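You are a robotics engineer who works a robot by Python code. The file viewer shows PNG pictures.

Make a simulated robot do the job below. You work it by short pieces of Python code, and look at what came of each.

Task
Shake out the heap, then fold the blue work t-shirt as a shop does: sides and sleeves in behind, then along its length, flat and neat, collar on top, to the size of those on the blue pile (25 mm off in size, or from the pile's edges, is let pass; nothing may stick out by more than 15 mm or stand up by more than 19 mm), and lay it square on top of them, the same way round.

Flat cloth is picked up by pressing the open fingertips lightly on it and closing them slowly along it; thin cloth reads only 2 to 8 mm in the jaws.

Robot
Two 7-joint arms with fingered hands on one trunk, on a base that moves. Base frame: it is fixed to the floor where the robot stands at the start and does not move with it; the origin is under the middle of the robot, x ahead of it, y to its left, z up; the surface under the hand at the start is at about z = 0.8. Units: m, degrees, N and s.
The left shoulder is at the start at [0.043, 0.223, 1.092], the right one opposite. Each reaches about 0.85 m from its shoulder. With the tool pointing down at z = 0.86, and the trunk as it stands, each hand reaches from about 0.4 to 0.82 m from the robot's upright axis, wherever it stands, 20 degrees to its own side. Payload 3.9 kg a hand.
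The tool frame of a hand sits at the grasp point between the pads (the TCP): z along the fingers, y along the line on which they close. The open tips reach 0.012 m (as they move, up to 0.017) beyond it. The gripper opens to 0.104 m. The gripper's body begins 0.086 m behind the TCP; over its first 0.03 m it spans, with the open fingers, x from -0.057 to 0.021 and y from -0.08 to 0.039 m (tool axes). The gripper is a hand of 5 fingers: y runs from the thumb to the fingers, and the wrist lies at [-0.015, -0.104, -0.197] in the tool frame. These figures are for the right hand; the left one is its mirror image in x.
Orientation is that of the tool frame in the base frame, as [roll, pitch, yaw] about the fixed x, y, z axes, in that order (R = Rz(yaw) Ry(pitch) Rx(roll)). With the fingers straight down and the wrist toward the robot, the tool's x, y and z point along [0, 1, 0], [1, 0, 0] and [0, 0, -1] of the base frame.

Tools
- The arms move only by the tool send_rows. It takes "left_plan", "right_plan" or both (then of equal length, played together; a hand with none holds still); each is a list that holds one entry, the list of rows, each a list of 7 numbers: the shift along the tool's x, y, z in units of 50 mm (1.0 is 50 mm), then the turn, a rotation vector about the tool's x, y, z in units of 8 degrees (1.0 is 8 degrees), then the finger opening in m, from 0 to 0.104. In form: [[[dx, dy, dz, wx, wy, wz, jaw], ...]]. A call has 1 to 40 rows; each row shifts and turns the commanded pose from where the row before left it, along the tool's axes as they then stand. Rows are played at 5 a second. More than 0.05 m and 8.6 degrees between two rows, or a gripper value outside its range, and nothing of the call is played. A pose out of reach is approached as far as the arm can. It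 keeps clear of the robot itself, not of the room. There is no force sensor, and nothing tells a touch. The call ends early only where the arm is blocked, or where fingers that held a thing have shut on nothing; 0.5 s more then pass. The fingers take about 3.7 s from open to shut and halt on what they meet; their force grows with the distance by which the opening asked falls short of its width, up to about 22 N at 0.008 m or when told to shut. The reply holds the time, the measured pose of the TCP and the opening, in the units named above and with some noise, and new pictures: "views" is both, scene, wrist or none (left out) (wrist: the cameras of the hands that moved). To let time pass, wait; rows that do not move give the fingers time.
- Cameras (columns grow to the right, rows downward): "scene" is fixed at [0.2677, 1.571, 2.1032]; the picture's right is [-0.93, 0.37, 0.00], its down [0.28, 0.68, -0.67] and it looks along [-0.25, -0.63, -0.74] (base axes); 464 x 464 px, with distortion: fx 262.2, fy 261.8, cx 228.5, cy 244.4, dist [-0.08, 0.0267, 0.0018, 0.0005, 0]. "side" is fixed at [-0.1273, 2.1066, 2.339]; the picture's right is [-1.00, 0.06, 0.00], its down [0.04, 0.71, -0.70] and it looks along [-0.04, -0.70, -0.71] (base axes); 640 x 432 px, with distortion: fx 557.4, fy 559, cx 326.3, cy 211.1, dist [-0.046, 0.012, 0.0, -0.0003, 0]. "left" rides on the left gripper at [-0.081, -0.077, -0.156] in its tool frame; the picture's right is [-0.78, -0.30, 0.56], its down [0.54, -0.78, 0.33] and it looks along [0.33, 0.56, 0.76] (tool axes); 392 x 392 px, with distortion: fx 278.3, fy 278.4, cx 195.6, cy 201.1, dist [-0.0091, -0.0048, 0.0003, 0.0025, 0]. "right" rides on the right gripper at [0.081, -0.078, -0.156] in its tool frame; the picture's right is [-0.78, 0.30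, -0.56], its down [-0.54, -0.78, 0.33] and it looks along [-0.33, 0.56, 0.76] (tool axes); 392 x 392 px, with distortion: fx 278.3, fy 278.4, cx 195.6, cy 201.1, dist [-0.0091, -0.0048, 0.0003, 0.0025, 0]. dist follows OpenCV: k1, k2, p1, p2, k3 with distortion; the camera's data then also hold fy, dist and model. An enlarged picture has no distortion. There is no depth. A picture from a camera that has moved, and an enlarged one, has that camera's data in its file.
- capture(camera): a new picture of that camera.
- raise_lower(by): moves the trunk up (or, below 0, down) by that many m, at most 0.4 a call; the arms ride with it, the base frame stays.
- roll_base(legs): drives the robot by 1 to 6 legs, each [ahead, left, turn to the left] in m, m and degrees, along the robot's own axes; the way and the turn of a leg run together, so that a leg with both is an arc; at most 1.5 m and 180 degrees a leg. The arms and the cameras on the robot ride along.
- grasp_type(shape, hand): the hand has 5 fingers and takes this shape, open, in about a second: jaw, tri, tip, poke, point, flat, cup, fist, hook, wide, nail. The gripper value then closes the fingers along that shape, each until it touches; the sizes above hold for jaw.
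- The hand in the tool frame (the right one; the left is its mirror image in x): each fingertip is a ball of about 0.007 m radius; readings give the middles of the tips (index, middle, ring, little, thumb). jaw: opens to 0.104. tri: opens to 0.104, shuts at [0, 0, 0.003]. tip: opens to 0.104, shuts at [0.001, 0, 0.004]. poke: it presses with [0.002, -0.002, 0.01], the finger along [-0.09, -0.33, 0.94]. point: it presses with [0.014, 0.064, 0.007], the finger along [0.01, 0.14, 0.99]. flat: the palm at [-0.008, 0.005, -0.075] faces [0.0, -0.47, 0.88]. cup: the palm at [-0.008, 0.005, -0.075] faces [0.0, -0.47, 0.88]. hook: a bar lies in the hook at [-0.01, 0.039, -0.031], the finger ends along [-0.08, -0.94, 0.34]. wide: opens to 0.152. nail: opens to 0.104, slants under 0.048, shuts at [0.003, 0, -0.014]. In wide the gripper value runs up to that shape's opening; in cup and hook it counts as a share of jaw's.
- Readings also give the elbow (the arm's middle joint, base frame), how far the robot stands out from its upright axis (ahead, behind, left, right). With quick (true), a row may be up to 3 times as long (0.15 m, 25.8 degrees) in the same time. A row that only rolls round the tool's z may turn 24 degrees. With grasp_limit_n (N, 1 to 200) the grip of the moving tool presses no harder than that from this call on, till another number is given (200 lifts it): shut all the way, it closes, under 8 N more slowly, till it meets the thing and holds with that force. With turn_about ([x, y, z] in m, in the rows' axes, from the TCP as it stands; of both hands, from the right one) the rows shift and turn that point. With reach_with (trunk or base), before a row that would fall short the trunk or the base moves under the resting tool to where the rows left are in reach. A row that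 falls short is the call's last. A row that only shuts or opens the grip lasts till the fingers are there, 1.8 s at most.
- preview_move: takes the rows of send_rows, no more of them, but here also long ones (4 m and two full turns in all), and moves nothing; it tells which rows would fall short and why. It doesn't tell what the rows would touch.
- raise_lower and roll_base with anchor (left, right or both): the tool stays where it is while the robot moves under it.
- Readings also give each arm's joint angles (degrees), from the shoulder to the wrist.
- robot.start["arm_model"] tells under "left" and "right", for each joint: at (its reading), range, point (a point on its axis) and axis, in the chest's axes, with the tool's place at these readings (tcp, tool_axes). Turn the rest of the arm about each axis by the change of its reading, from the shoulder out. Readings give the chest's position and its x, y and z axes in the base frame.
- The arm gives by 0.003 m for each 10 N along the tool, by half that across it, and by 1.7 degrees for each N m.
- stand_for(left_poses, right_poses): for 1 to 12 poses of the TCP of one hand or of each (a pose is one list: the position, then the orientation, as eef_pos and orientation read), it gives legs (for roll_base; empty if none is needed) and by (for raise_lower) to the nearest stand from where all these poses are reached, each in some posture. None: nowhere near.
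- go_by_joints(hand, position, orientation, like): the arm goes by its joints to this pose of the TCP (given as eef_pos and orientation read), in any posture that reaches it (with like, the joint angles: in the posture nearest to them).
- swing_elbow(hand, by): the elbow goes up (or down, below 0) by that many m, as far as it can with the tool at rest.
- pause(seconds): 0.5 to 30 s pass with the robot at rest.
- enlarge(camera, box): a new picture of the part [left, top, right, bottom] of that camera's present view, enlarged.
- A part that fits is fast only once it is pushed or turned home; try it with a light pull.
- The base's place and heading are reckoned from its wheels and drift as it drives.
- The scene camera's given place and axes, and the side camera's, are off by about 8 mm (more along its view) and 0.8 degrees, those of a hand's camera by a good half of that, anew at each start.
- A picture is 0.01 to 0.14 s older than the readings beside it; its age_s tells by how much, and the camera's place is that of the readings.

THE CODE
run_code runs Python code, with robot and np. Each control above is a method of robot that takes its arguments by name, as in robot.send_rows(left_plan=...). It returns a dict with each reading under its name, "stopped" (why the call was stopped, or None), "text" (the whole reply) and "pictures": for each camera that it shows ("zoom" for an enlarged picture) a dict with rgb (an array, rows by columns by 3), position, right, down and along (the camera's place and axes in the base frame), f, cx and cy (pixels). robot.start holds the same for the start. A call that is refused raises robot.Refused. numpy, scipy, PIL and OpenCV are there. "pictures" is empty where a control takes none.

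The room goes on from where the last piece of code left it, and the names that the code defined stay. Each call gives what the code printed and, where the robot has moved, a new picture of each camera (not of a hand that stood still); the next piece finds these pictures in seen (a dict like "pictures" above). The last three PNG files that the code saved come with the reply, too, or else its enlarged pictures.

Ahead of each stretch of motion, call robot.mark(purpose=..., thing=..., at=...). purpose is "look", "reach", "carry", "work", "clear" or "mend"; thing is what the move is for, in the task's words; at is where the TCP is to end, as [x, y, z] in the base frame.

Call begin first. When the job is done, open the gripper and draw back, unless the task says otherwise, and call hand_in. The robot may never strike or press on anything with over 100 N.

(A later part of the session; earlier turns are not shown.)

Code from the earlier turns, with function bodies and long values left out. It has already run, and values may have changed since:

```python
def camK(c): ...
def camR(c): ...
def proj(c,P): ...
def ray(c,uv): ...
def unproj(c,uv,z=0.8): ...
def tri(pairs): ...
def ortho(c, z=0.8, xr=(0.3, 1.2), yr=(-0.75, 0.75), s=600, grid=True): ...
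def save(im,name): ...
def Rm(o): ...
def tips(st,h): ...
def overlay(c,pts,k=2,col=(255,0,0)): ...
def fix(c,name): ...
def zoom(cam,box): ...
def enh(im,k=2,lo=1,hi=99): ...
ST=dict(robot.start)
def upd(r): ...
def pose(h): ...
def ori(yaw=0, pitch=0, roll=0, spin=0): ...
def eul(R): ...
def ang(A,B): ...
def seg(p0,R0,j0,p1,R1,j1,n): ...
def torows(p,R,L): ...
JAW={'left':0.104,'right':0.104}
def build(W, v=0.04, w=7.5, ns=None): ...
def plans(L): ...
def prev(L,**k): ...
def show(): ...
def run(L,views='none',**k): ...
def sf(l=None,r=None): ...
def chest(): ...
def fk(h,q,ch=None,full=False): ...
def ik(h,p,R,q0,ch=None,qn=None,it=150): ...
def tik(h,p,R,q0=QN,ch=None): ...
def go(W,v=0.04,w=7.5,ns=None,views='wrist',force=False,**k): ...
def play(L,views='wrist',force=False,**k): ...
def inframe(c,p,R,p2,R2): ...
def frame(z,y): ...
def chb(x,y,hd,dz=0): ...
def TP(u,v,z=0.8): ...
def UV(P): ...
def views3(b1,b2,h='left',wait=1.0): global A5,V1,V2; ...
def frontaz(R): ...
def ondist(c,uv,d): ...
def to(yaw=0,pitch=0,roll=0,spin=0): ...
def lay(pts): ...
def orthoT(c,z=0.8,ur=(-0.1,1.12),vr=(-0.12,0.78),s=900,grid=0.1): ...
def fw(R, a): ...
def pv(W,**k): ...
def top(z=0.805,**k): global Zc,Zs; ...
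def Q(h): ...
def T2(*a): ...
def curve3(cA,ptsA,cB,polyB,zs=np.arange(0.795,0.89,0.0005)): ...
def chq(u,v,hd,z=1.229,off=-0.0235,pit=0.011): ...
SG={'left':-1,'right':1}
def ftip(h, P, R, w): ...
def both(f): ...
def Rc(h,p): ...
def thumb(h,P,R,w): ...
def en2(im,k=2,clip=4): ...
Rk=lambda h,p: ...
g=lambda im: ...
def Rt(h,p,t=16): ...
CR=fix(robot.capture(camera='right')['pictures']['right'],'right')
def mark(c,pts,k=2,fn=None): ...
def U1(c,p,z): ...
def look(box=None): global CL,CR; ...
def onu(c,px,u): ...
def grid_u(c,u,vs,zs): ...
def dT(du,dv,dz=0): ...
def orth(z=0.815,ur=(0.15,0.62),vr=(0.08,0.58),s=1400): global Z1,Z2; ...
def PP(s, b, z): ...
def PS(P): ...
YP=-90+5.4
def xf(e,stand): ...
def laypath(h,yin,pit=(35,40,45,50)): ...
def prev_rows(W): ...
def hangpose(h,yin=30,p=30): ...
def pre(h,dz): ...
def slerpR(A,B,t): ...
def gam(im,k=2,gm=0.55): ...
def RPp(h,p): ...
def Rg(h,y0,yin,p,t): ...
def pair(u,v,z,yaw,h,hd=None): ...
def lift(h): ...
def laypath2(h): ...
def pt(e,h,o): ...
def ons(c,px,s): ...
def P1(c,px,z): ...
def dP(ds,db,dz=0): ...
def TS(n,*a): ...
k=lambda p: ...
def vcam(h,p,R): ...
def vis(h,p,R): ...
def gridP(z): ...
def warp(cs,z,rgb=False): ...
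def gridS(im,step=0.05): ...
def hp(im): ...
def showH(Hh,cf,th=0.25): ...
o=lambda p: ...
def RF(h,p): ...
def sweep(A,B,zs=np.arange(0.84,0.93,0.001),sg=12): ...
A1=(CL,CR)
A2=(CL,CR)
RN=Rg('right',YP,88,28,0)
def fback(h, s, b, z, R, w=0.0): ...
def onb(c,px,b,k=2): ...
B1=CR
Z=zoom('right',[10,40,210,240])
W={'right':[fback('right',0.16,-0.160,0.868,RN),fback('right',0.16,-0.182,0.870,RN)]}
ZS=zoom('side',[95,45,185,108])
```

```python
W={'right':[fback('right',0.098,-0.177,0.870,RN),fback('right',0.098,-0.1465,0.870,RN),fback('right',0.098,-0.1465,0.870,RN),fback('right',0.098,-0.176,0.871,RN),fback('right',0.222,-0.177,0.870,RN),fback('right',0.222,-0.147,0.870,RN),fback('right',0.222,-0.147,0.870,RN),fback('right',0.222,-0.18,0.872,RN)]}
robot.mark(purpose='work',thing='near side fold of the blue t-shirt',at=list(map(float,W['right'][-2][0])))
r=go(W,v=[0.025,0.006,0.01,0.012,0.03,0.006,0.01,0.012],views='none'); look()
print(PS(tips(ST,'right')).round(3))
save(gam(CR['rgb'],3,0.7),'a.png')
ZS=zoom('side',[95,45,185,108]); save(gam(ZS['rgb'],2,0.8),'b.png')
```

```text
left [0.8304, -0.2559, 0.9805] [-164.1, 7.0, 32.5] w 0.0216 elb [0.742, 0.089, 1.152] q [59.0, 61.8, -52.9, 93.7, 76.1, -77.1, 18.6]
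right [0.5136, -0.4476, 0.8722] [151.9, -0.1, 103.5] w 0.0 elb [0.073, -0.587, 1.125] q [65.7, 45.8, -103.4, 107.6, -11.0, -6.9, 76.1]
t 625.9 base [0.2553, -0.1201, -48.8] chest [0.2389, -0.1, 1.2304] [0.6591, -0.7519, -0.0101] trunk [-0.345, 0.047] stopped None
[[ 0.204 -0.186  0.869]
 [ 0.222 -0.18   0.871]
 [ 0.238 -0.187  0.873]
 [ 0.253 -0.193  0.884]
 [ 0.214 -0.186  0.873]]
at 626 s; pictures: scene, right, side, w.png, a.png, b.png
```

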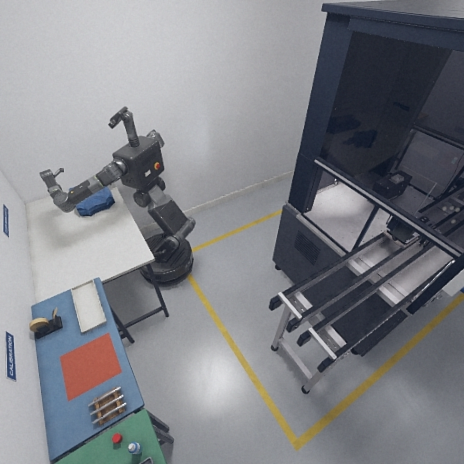

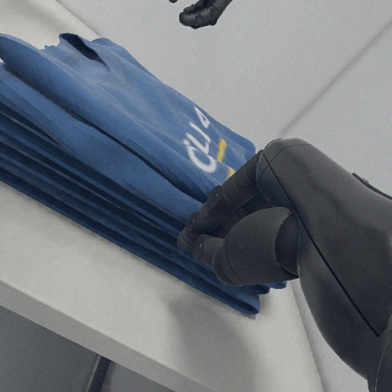

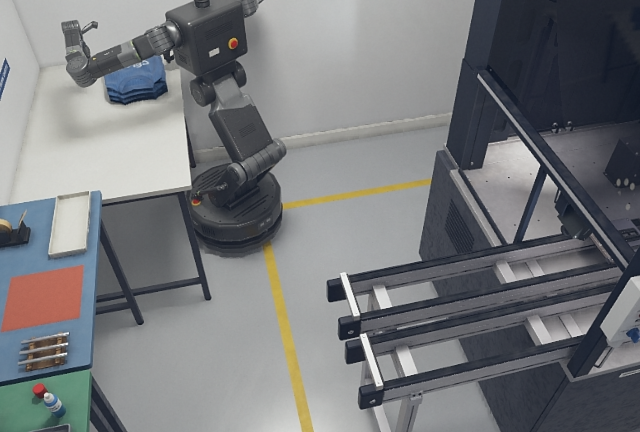

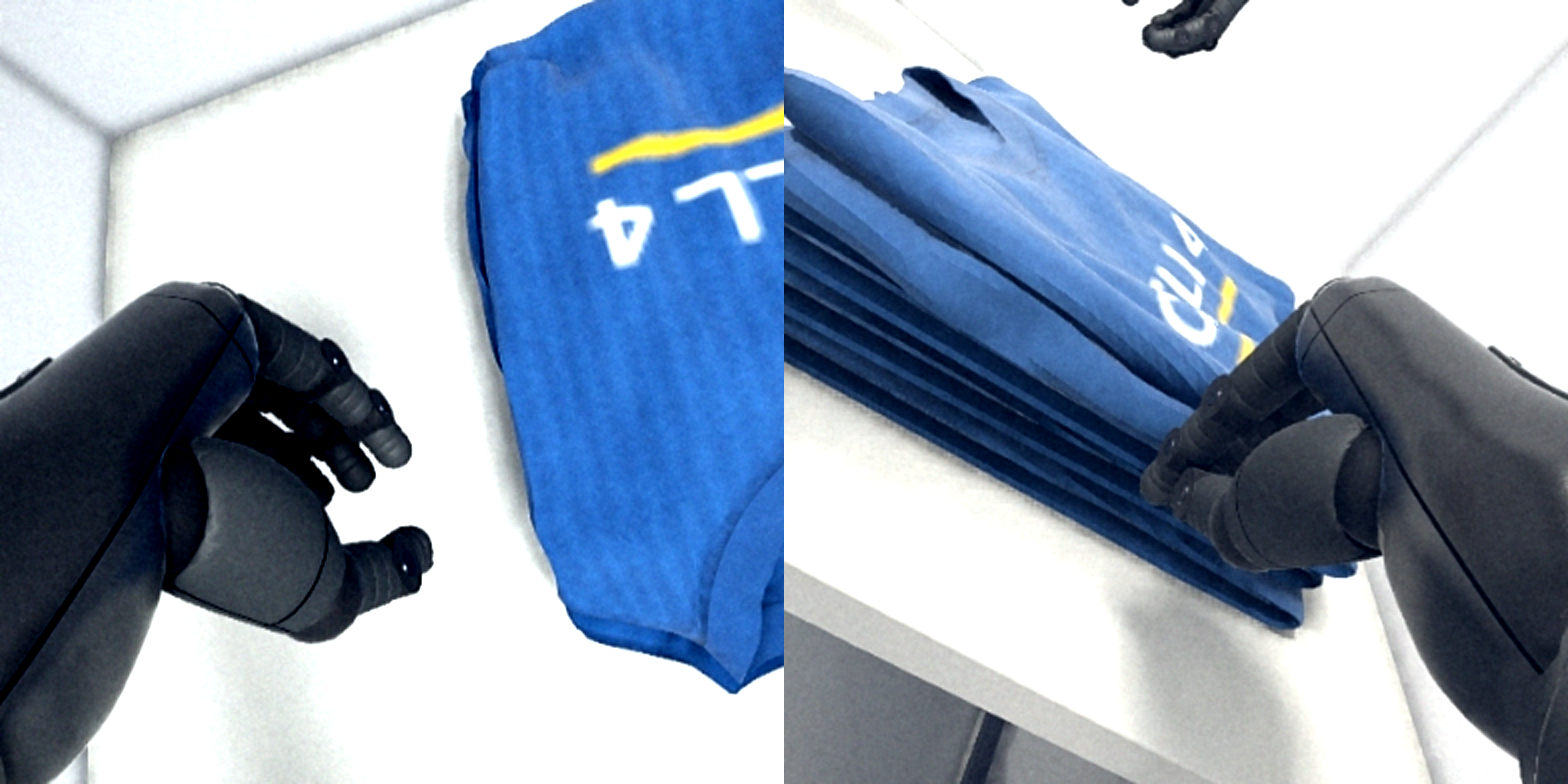

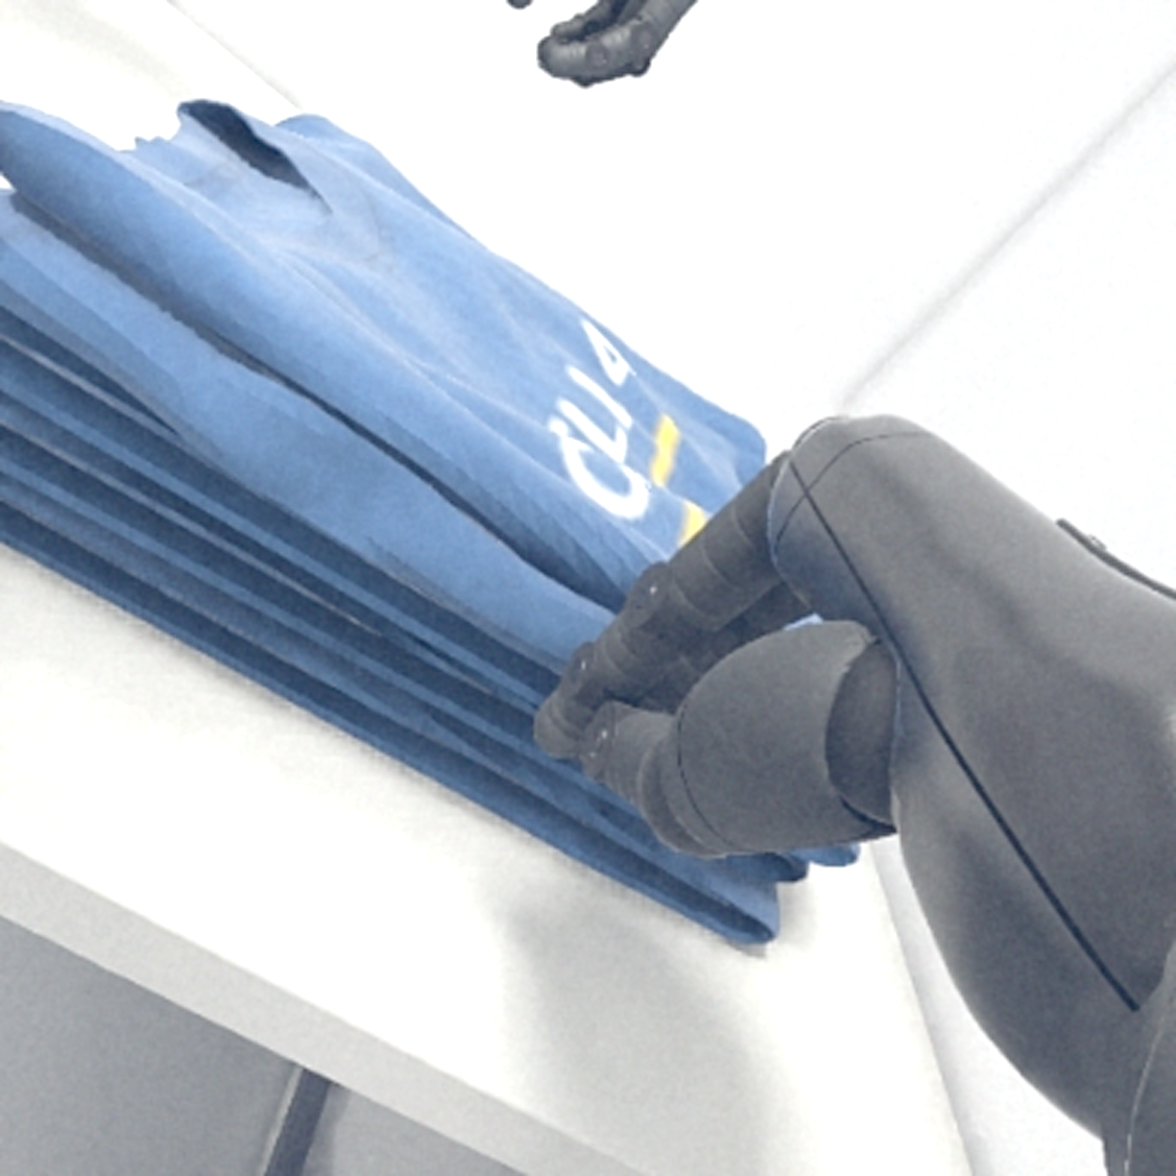

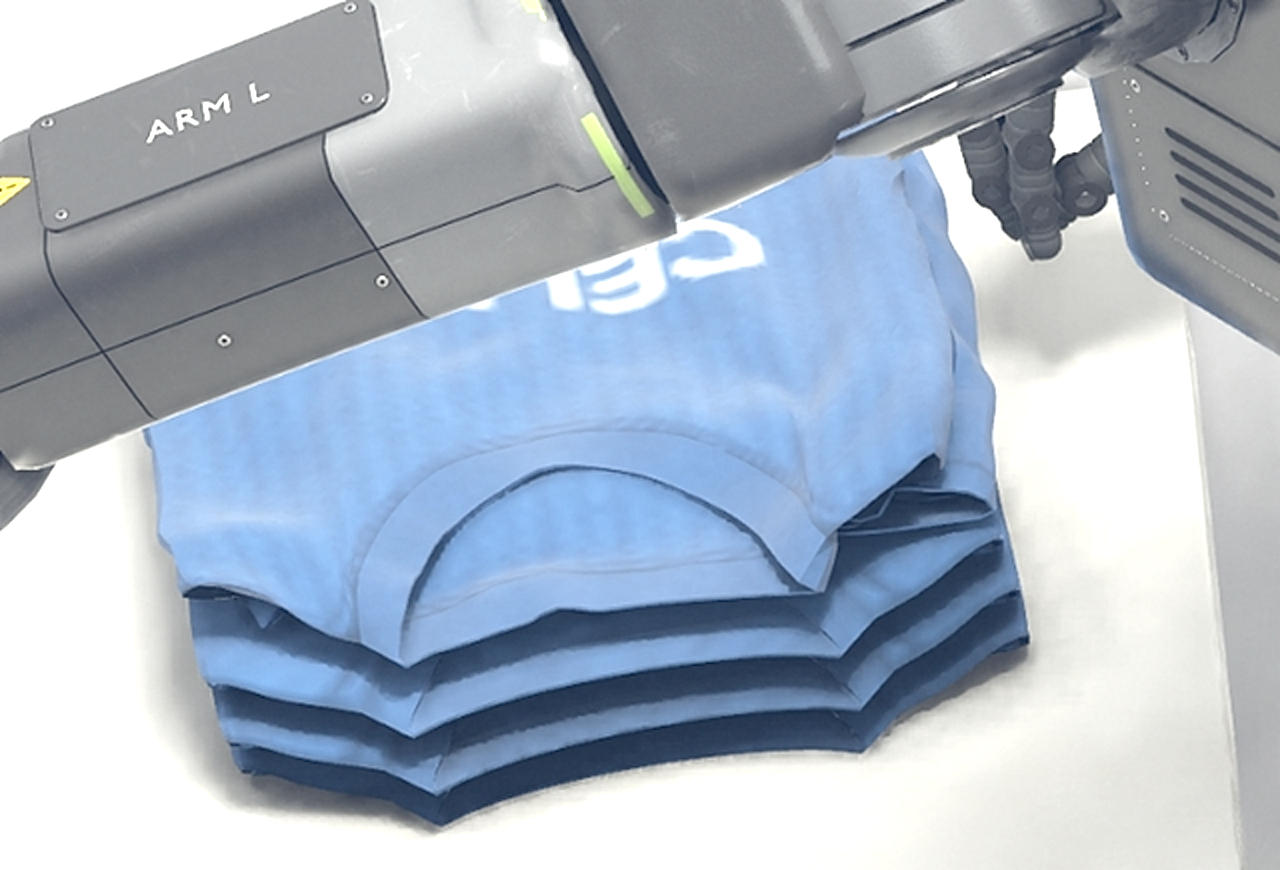

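```python
Z0=[(1005,500),(1022,405),(1015,340),(1003,295),(970,215),(935,165)]
Z1=[(993,510),(996,440),(996,400),(980,360),(975,300),(962,262),(947,235),(944,200),(925,160)]
for L in(Z0,Z1):
    print([tuple(P1(ZS,p,0.862)[:2]) for p in L])
print('chest',[tuple(P1(ZS,p,0.877)[:2]) for p in[(941,460),(953,380),(950,335),(935,260),(908,190)]])
print('pile',P1(ZS,(1028,643),0.79),P1(ZS,(1002,540),0.838),P1(ZS,(243,773),0.79),P1(ZS,(213,686),0.84), 'old',P1(ZS,(1040,640),0.79),P1(ZS,(1013,538),0.838))
```

```text
[(np.float64(0.039), np.float64(-0.138)), (np.float64(0.101), np.float64(-0.152)), (np.float64(0.146), np.float64(-0.156)), (np.float64(0.179), np.float64(-0.156)), (np.float64(0.24), np.float64(-0.152)), (np.float64(0.281), np.float64(-0.144))]
[(np.float64(0.034), np.float64(-0.133)), (np.float64(0.08), np.float64(-0.14)), (np.float64(0.107), np.float64(-0.144)), (np.float64(0.136), np.float64(-0.142)), (np.float64(0.179), np.float64(-0.145)), (np.float64(0.207), np.float64(-0.144)), (np.float64(0.228), np.float64(-0.142)), (np.float64(0.254), np.float64(-0.144)), (np.float64(0.286), np.float64(-0.141))]
chest [(np.float64(0.048), np.float64(-0.12)), (np.float64(0.1), np.float64(-0.131)), (np.float64(0.131), np.float64(-0.133)), (np.float64(0.185), np.float64(-0.135)), (np.float64(0.239), np.float64(-0.132))]
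pile [ 0.06  -0.134  0.79 ] [ 0.053 -0.134  0.838] [0.068 0.142 0.79 ] [0.046 0.14  0.84 ] old [ 0.061 -0.139  0.79 ] [ 0.053 -0.138  0.838]
at 626 s; pictures: none, as the robot has not moved
```

```python
ims=[A1[0],A1[1],A2[0],A2[1]]
save(np.vstack([np.hstack([enh(A1[0]['rgb']),enh(A1[1]['rgb'])]),np.hstack([enh(A2[0]['rgb']),enh(A2[1]['rgb'])])]),'a.png')
```

```text
at 626 s; pictures: a.png
```

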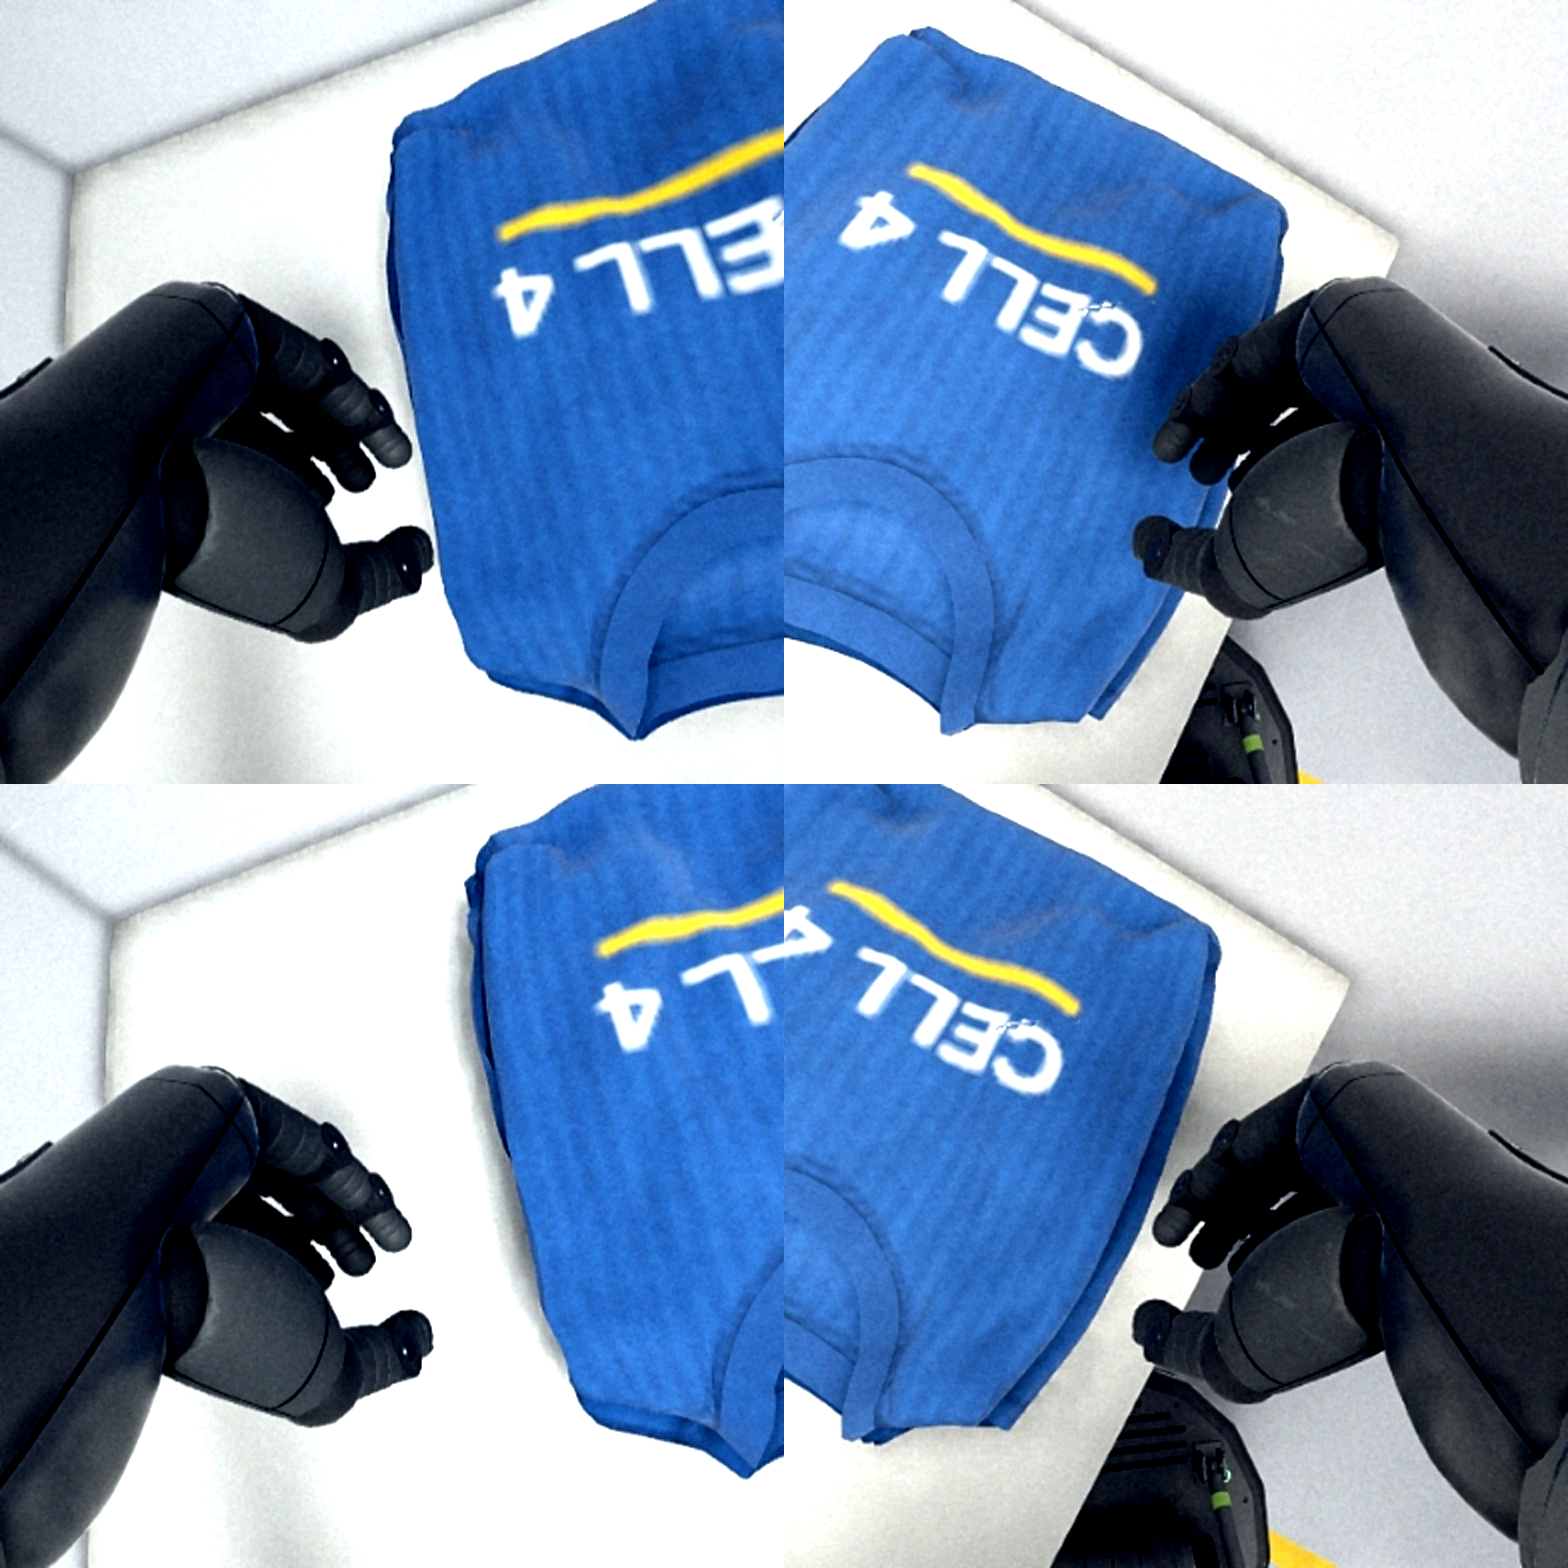

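```python
a,b,c,d=ims
def q(p): return (p[0]%784,p[1]%784)
TS('bar far end',(a,q((502,233))),(b,q((909,170))),(c,q((599,950))),(d,q((830,887))))
TS('4 tip',(a,q((523,337))),(b,q((846,245))),(c,q((633,1052))))
TS('L2 top',(a,q((642,312))),(b,q((950,301))),(c,q((763,1024))),(d,q((864,1014))))
TS('L2 foot',(a,q((575,260))),(b,q((940,234))),(c,q((682,979))),(d,q((860,951))))
TS('L1 top',(a,q((712,298))),(b,q((1001,330))),(d,q((917,1044))))
TS('bar near end',(b,q((1155,288))),(d,q((1078,1009))))
TS('far foot corner',(a,q((405,133))),(b,q((905,36))),(c,q((495,851))))
TS('near foot corner',(b,q((1275,200))),(d,q((1205,925))))
TS('near sh',(b,q((1080,722))),(d,q((979,1425))),(B1,(283*2/3,262*2/3)))
TS('near collar',(b,q((943,733))),(d,q((844,1438))),(B1,(203*2/3,238*2/3)))
TS('far collar',(a,q((637,738))),(c,q((753,1468))),(B1,(326*2/3,194*2/3)))
TS('far sh',(a,q((470,660))),(c,q((573,1388))),(B1,(432*2/3,195*2/3)))
```

```text
bar far end [0.258 0.063 0.887] [array([0.3, 1.7]), array([ 0.9, -1.1]), array([0.5, 1.9]), array([ 0.3, -2.1])]
4 tip [0.2   0.064 0.894] [array([ 1. , -0.3]), array([-0.4, -0. ]), array([-0.8,  0.1])]
L2 top [0.198 0.01  0.887] [array([ 1.5, -0.4]), array([-0.3,  0.4]), array([-1.4, -0.1]), array([-0.2, -0.1])]
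L2 foot [0.232 0.032 0.884] [array([0.7, 1.9]), array([ 0.8, -0.3]), array([-0.4,  0.2]), array([ 0. , -1.5])]
L1 top [ 0.196 -0.019  0.882] [array([-0. , -0.3]), array([0. , 0.2]), array([-0.1,  0.1])]
bar near end [ 0.258 -0.082  0.879] [array([-0.1,  0.2]), array([ 0.1, -0.2])]
far foot corner [0.324 0.098 0.903] [array([0.6, 2.1]), array([ 0.7, -3.7]), array([0.6, 1.5])]
near foot corner [ 0.344 -0.127  0.887] [array([-0.1,  0.2]), array([ 0.1, -0.2])]
near sh [ 0.041 -0.132  0.894] [array([-0.2,  3.7]), array([-2.3,  2.9]), array([5.8, 6.2])]
near collar [ 0.011 -0.078  0.867] [array([-0.9,  2.8]), array([-1. ,  1.7]), array([3.4, 3.6])]
far collar [0.012 0.063 0.864] [array([-0.5,  0.1]), array([0.8, 0.5]), array([0.2, 0.4])]
far sh [0.053 0.128 0.88 ] [array([0.5, 3.4]), array([1.1, 4.7]), array([3.3, 3.7])]
at 626 s; pictures: none, as the robot has not moved
```

```python
RPt=Rg('right',YP,80,22,0)
W={'right':[(PP(0.20,-0.195,0.905),None,0.02),(PP(0.075,-0.175,0.92),RPt,0.07)]}
robot.mark(purpose='reach',thing='near shoulder of the blue t-shirt, to pat it flat',at=list(map(float,W['right'][-1][0])))
r=go(W,v=0.035,views='none')
r=upd(robot.grasp_type(shape='flat',hand='right')); print(r['text'][:300]); show()
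print(np.array(ST['right_fingertips'])); print(PS(tips(ST,'right')).round(3))
look(); save(gam(CR['rgb'],3,0.7),'a.png')
ZS=zoom('side',[95,45,185,108]); save(gam(ZS['rgb'],2,0.8),'b.png')
```

```text
left [0.8301, -0.2562, 0.9808] [-164.1, 6.9, 32.5] w 0.0216 elb [0.742, 0.089, 1.153] q [59.0, 61.7, -52.9, 93.7, 76.0, -77.2, 18.7]
right [0.4892, -0.3138, 0.9191] [158.1, 0.2, 95.4] w 0.0686 elb [0.15, -0.586, 1.133] q [72.0, 33.1, -112.0, 133.4, -3.2, -52.5, 79.5]
t 628.0 base [0.2553, -0.1201, -48.8] chest [0.239, -0.0998, 1.2306] [0.6591, -0.752, -0.01] trunk [-0.345, 0.047] stopped None
t: 628.9
left_eef_pos: [0.8306, -0.2557, 0.9804]
left_orientation: [-164.1, 7.0, 32.5]
left_gripper_width: 0.0216
left_shape: jaw
left_fingertips: [[-0.0067, 0.0171, 0.0044], [0.011, 0.0175, 0.004], [0.0276, 0.0185, 0.0002], [0.0422, 0.0203, -0.012], [-0.0007, -0.0176, 0.0027]]
left_joint angles: [5
left [0.8306, -0.2557, 0.9804] [-164.1, 7.0, 32.5] w 0.0216 elb [0.742, 0.089, 1.153] q [59.0, 61.7, -52.9, 93.7, 76.1, -77.1, 18.6]
right [0.4897, -0.3132, 0.9196] [158.1, 0.2, 95.5] w 0.0 elb [0.15, -0.585, 1.133] q [72.0, 33.0, -112.0, 133.4, -3.2, -52.5, 79.5]
t 628.9 base [0.2553, -0.1201, -48.8] chest [0.2394, -0.0995, 1.2306] [0.6591, -0.752, -0.01] trunk [-0.345, 0.047] stopped None
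[[ 0.011   0.0957 -0.0238]
 [-0.0102  0.1011 -0.0148]
 [-0.0317  0.0901 -0.0178]
 [-0.0527  0.0697 -0.0298]
 [ 0.0468  0.0531 -0.0453]]
[[ 0.077 -0.094  0.977]
 [ 0.1   -0.09   0.971]
 [ 0.119 -0.104  0.97 ]
 [ 0.136 -0.131  0.973]
 [ 0.034 -0.135  0.981]]
at 629 s; pictures: scene, right, side, w.png, a.png, b.png
```

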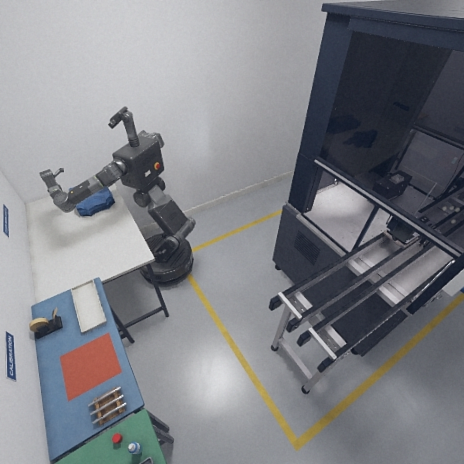

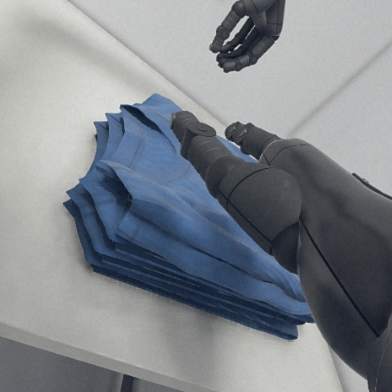

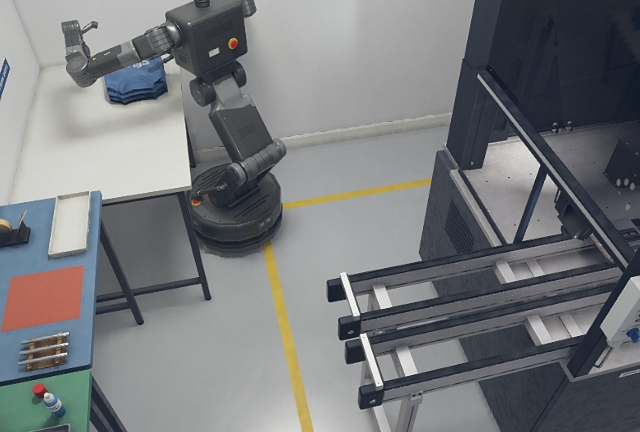

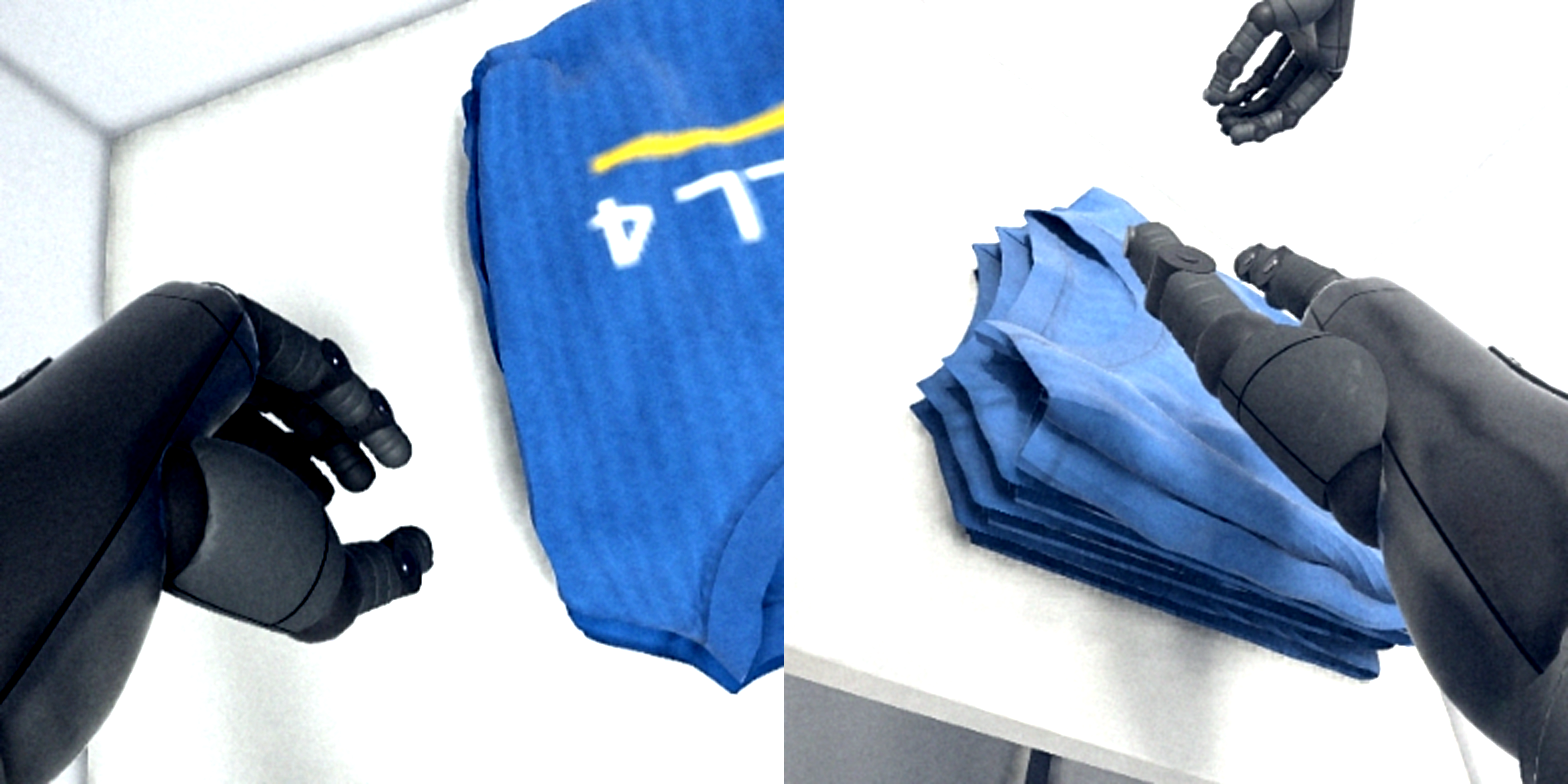

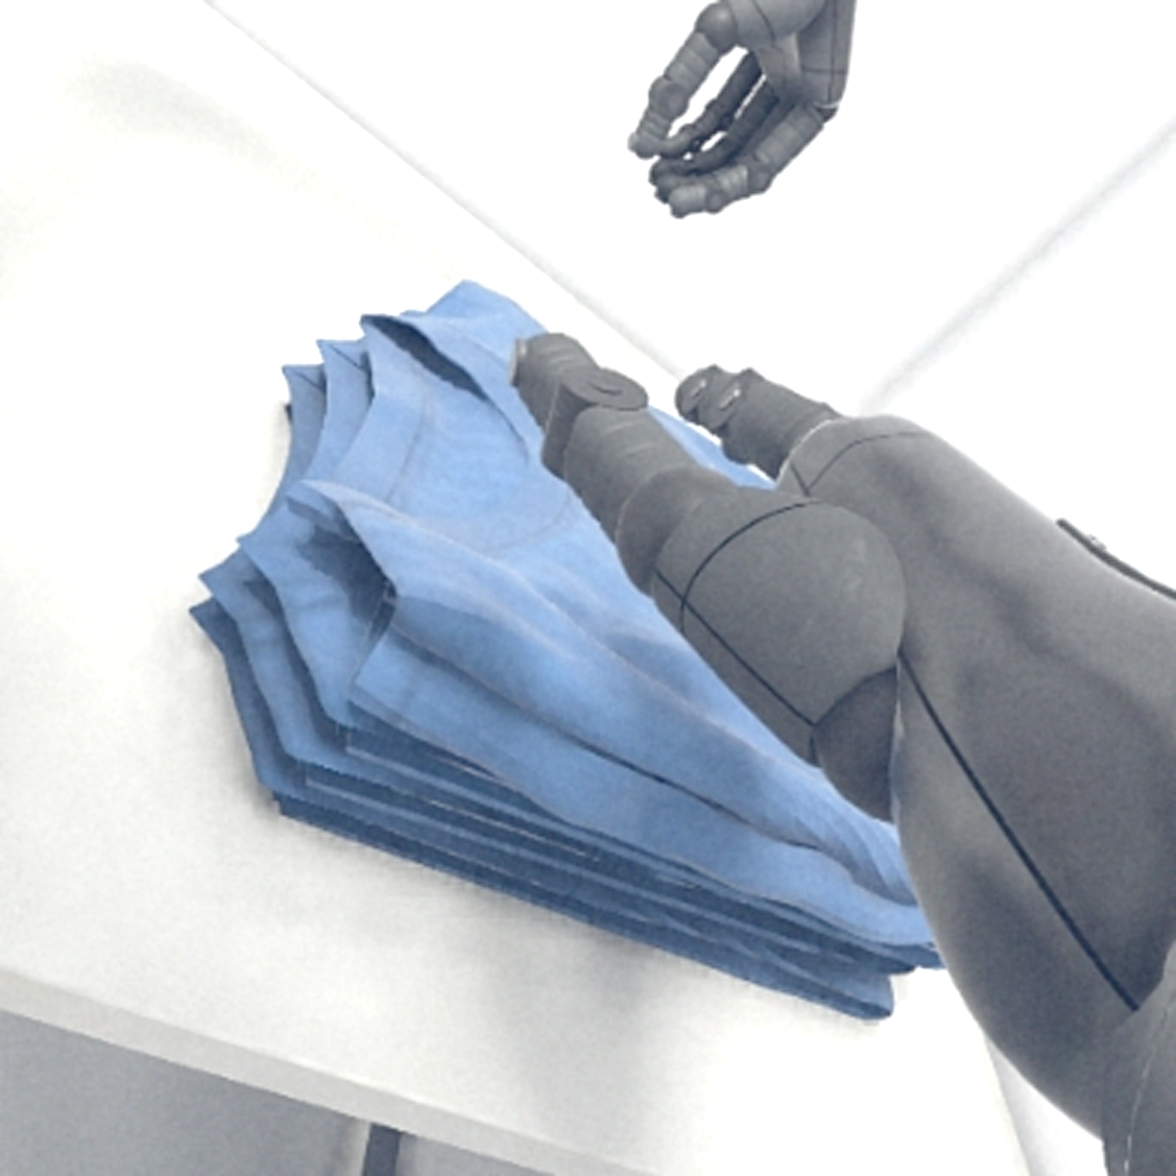

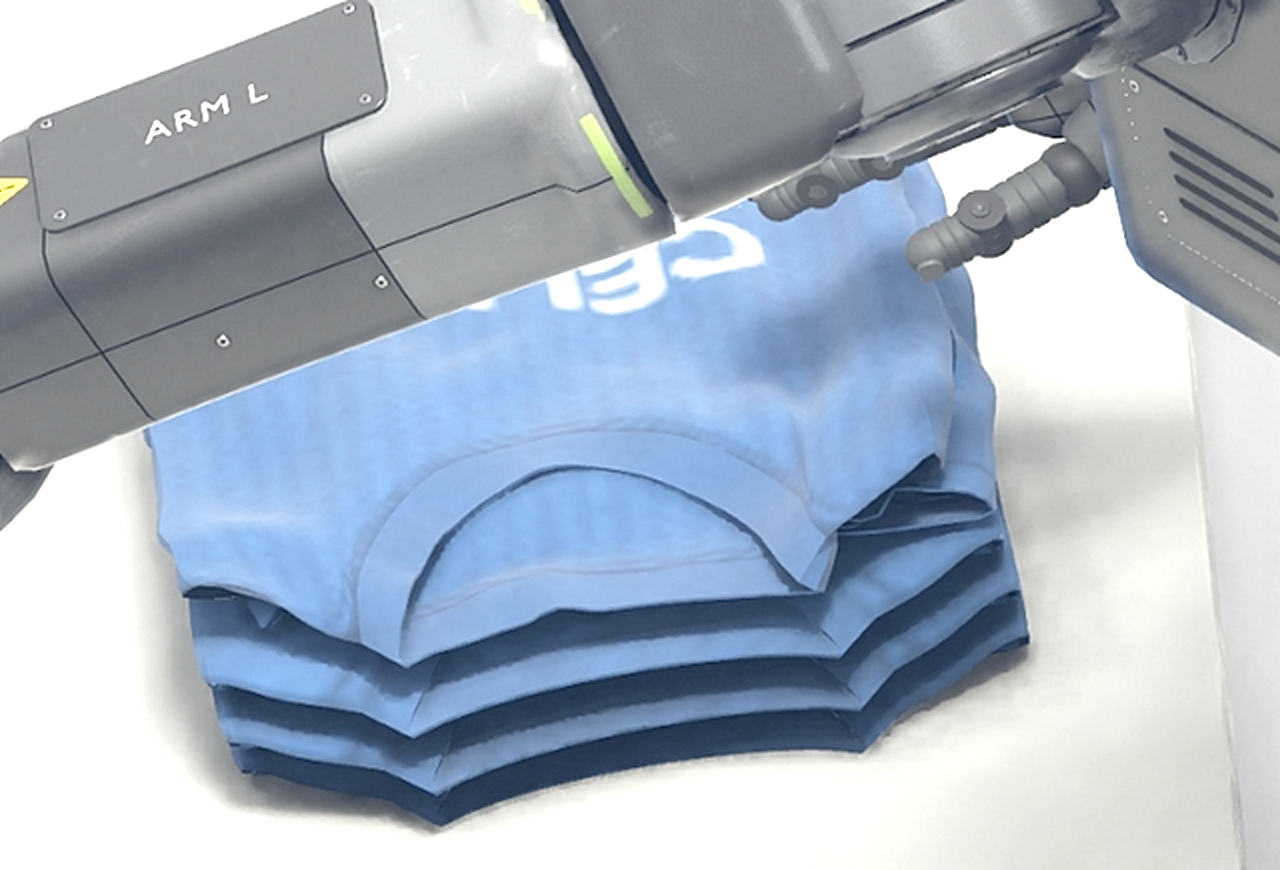

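```python
JAW['right']=0.104
def fpad(h,s,b,z,R): return (PP(s,b,z)-R@np.array([-0.0102*SG[h],0.1011,-0.0148]),R,0.104)
RPr=Rg('right',YP,84,29,5)
e=fpad('right',0.078,-0.088,0.877,RPr)
print(PS(np.array([e[0]+e[1]@np.array(t) for t in ST['right_fingertips']+[[-0.008,0.005,-0.075],[-0.015,-0.104,-0.197],[0.081,-0.078,-0.156]]])).round(3))
W={'right':[fpad('right',0.078,-0.088,0.92,RPr),e,e]}
pv(W)
robot.mark(purpose='work',thing='near shoulder of the blue t-shirt, patted flat',at=list(map(float,e[0])))
r=go(W,v=[0.02,0.008,0.01],ns=[0,0,3],views='none'); print(PS(tips(ST,'right')).round(3))
look(); 
ZS=zoom('side',[95,45,185,108]); save(gam(ZS['rgb'],2,0.8),'b.png')
```

```text
[[ 0.056 -0.096  0.884]
 [ 0.077 -0.088  0.877]
 [ 0.098 -0.1    0.873]
 [ 0.117 -0.125  0.872]
 [ 0.017 -0.141  0.885]
 [ 0.069 -0.201  0.883]
 [ 0.07  -0.356  0.936]
 [-0.025 -0.307  0.92 ]]
['every row is in reach']
left [0.8305, -0.2554, 0.9805] [-164.1, 7.0, 32.5] w 0.0216 elb [0.742, 0.089, 1.152] q [59.0, 61.7, -52.9, 93.7, 76.1, -77.1, 18.6]
right [0.491, -0.2943, 0.8159] [150.9, -4.3, 102.0] w 0.0 elb [0.1, -0.546, 1.043] q [49.3, 35.5, -106.8, 114.9, -33.1, -29.1, 88.5]
t 632.1 base [0.2553, -0.1201, -48.8] chest [0.2391, -0.0993, 1.2305] [0.6591, -0.752, -0.0098] trunk [-0.345, 0.047] stopped None
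[[ 0.054 -0.095  0.885]
 [ 0.078 -0.086  0.884]
 [ 0.1   -0.098  0.882]
 [ 0.12  -0.125  0.884]
 [ 0.023 -0.139  0.886]]
at 633 s; pictures: scene, right, side, w.png, b.png
```

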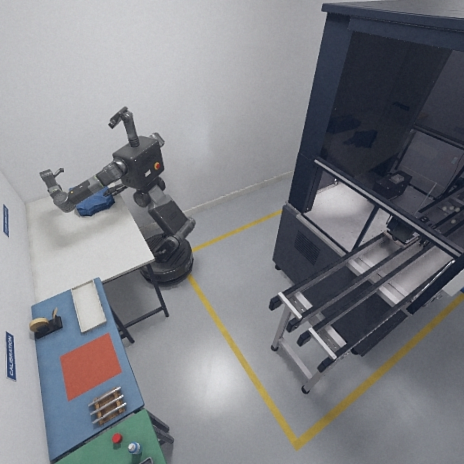

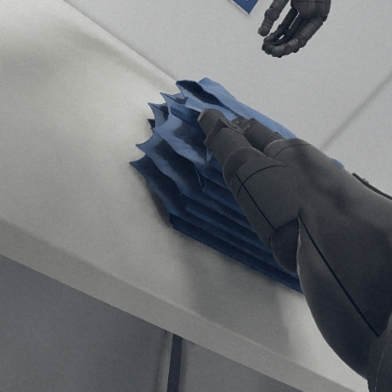

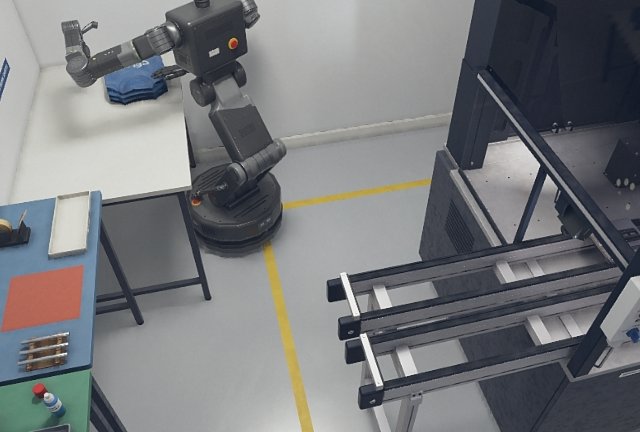

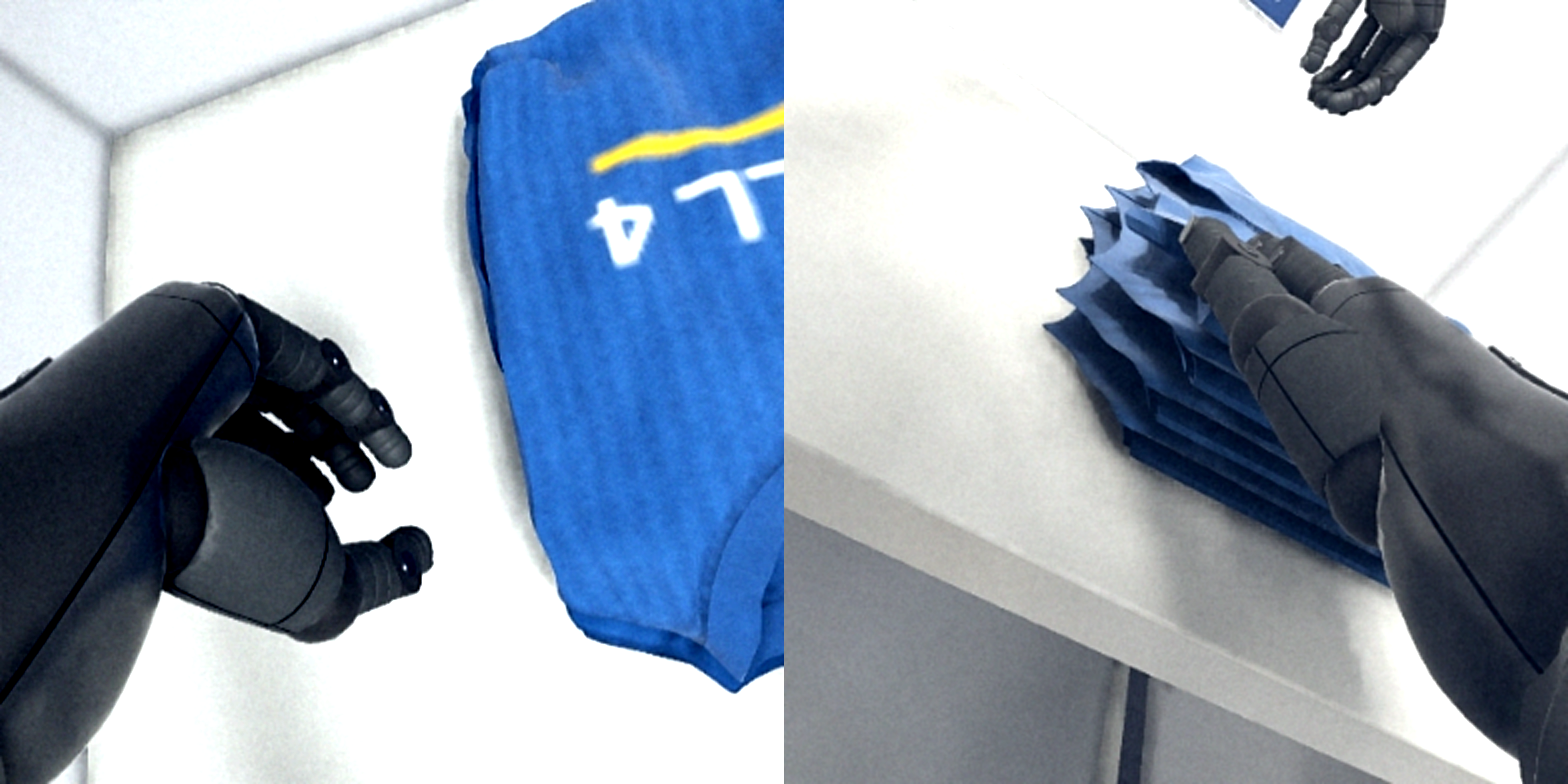

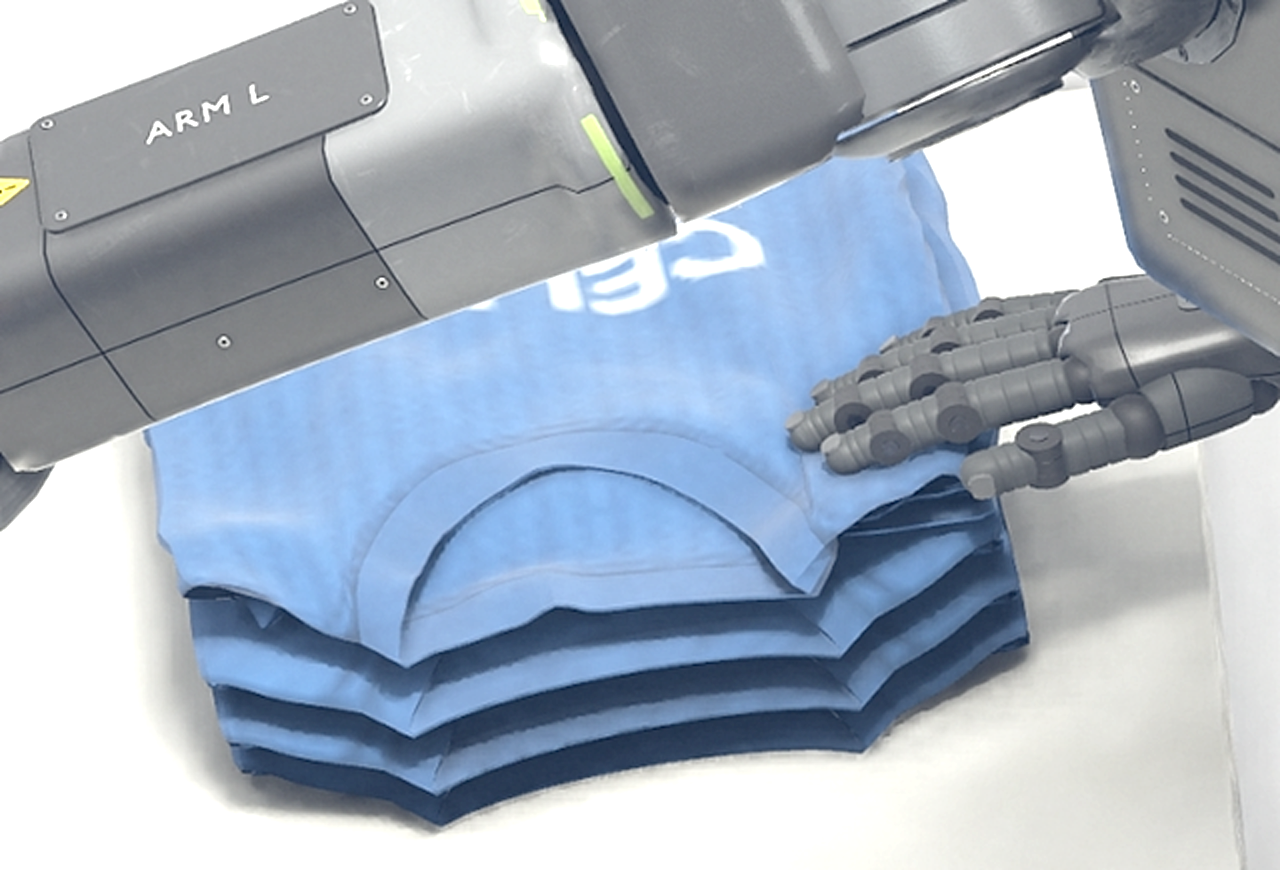

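```python
W={'right':[fpad('right',0.078,-0.088,0.905,RPr),fpad('right',0.12,-0.095,0.935,RPr)]}
r=go(W,v=[0.008,0.025],views='none'); print(PS(tips(ST,'right')).round(3))
look(); save(gam(CR['rgb'],3,0.7),'a.png')
ZS=zoom('side',[95,45,185,108]); save(gam(ZS['rgb'],2,0.8),'b.png')
```

```text
left [0.8306, -0.2557, 0.9804] [-164.1, 7.0, 32.5] w 0.0216 elb [0.742, 0.089, 1.152] q [59.0, 61.8, -52.9, 93.7, 76.1, -77.2, 18.6]
right [0.4964, -0.3375, 0.8745] [150.9, -4.4, 102.0] w 0.0 elb [0.095, -0.578, 1.1] q [61.9, 40.8, -108.4, 121.1, -21.7, -26.6, 86.8]
t 635.2 base [0.2553, -0.1201, -48.8] chest [0.2392, -0.0997, 1.2298] [0.6591, -0.752, -0.0102] trunk [-0.345, 0.047] stopped None
[[ 0.097 -0.102  0.944]
 [ 0.121 -0.092  0.942]
 [ 0.143 -0.104  0.941]
 [ 0.162 -0.131  0.938]
 [ 0.067 -0.146  0.945]]
at 635 s; pictures: scene, right, side, w.png, a.png, b.png
```

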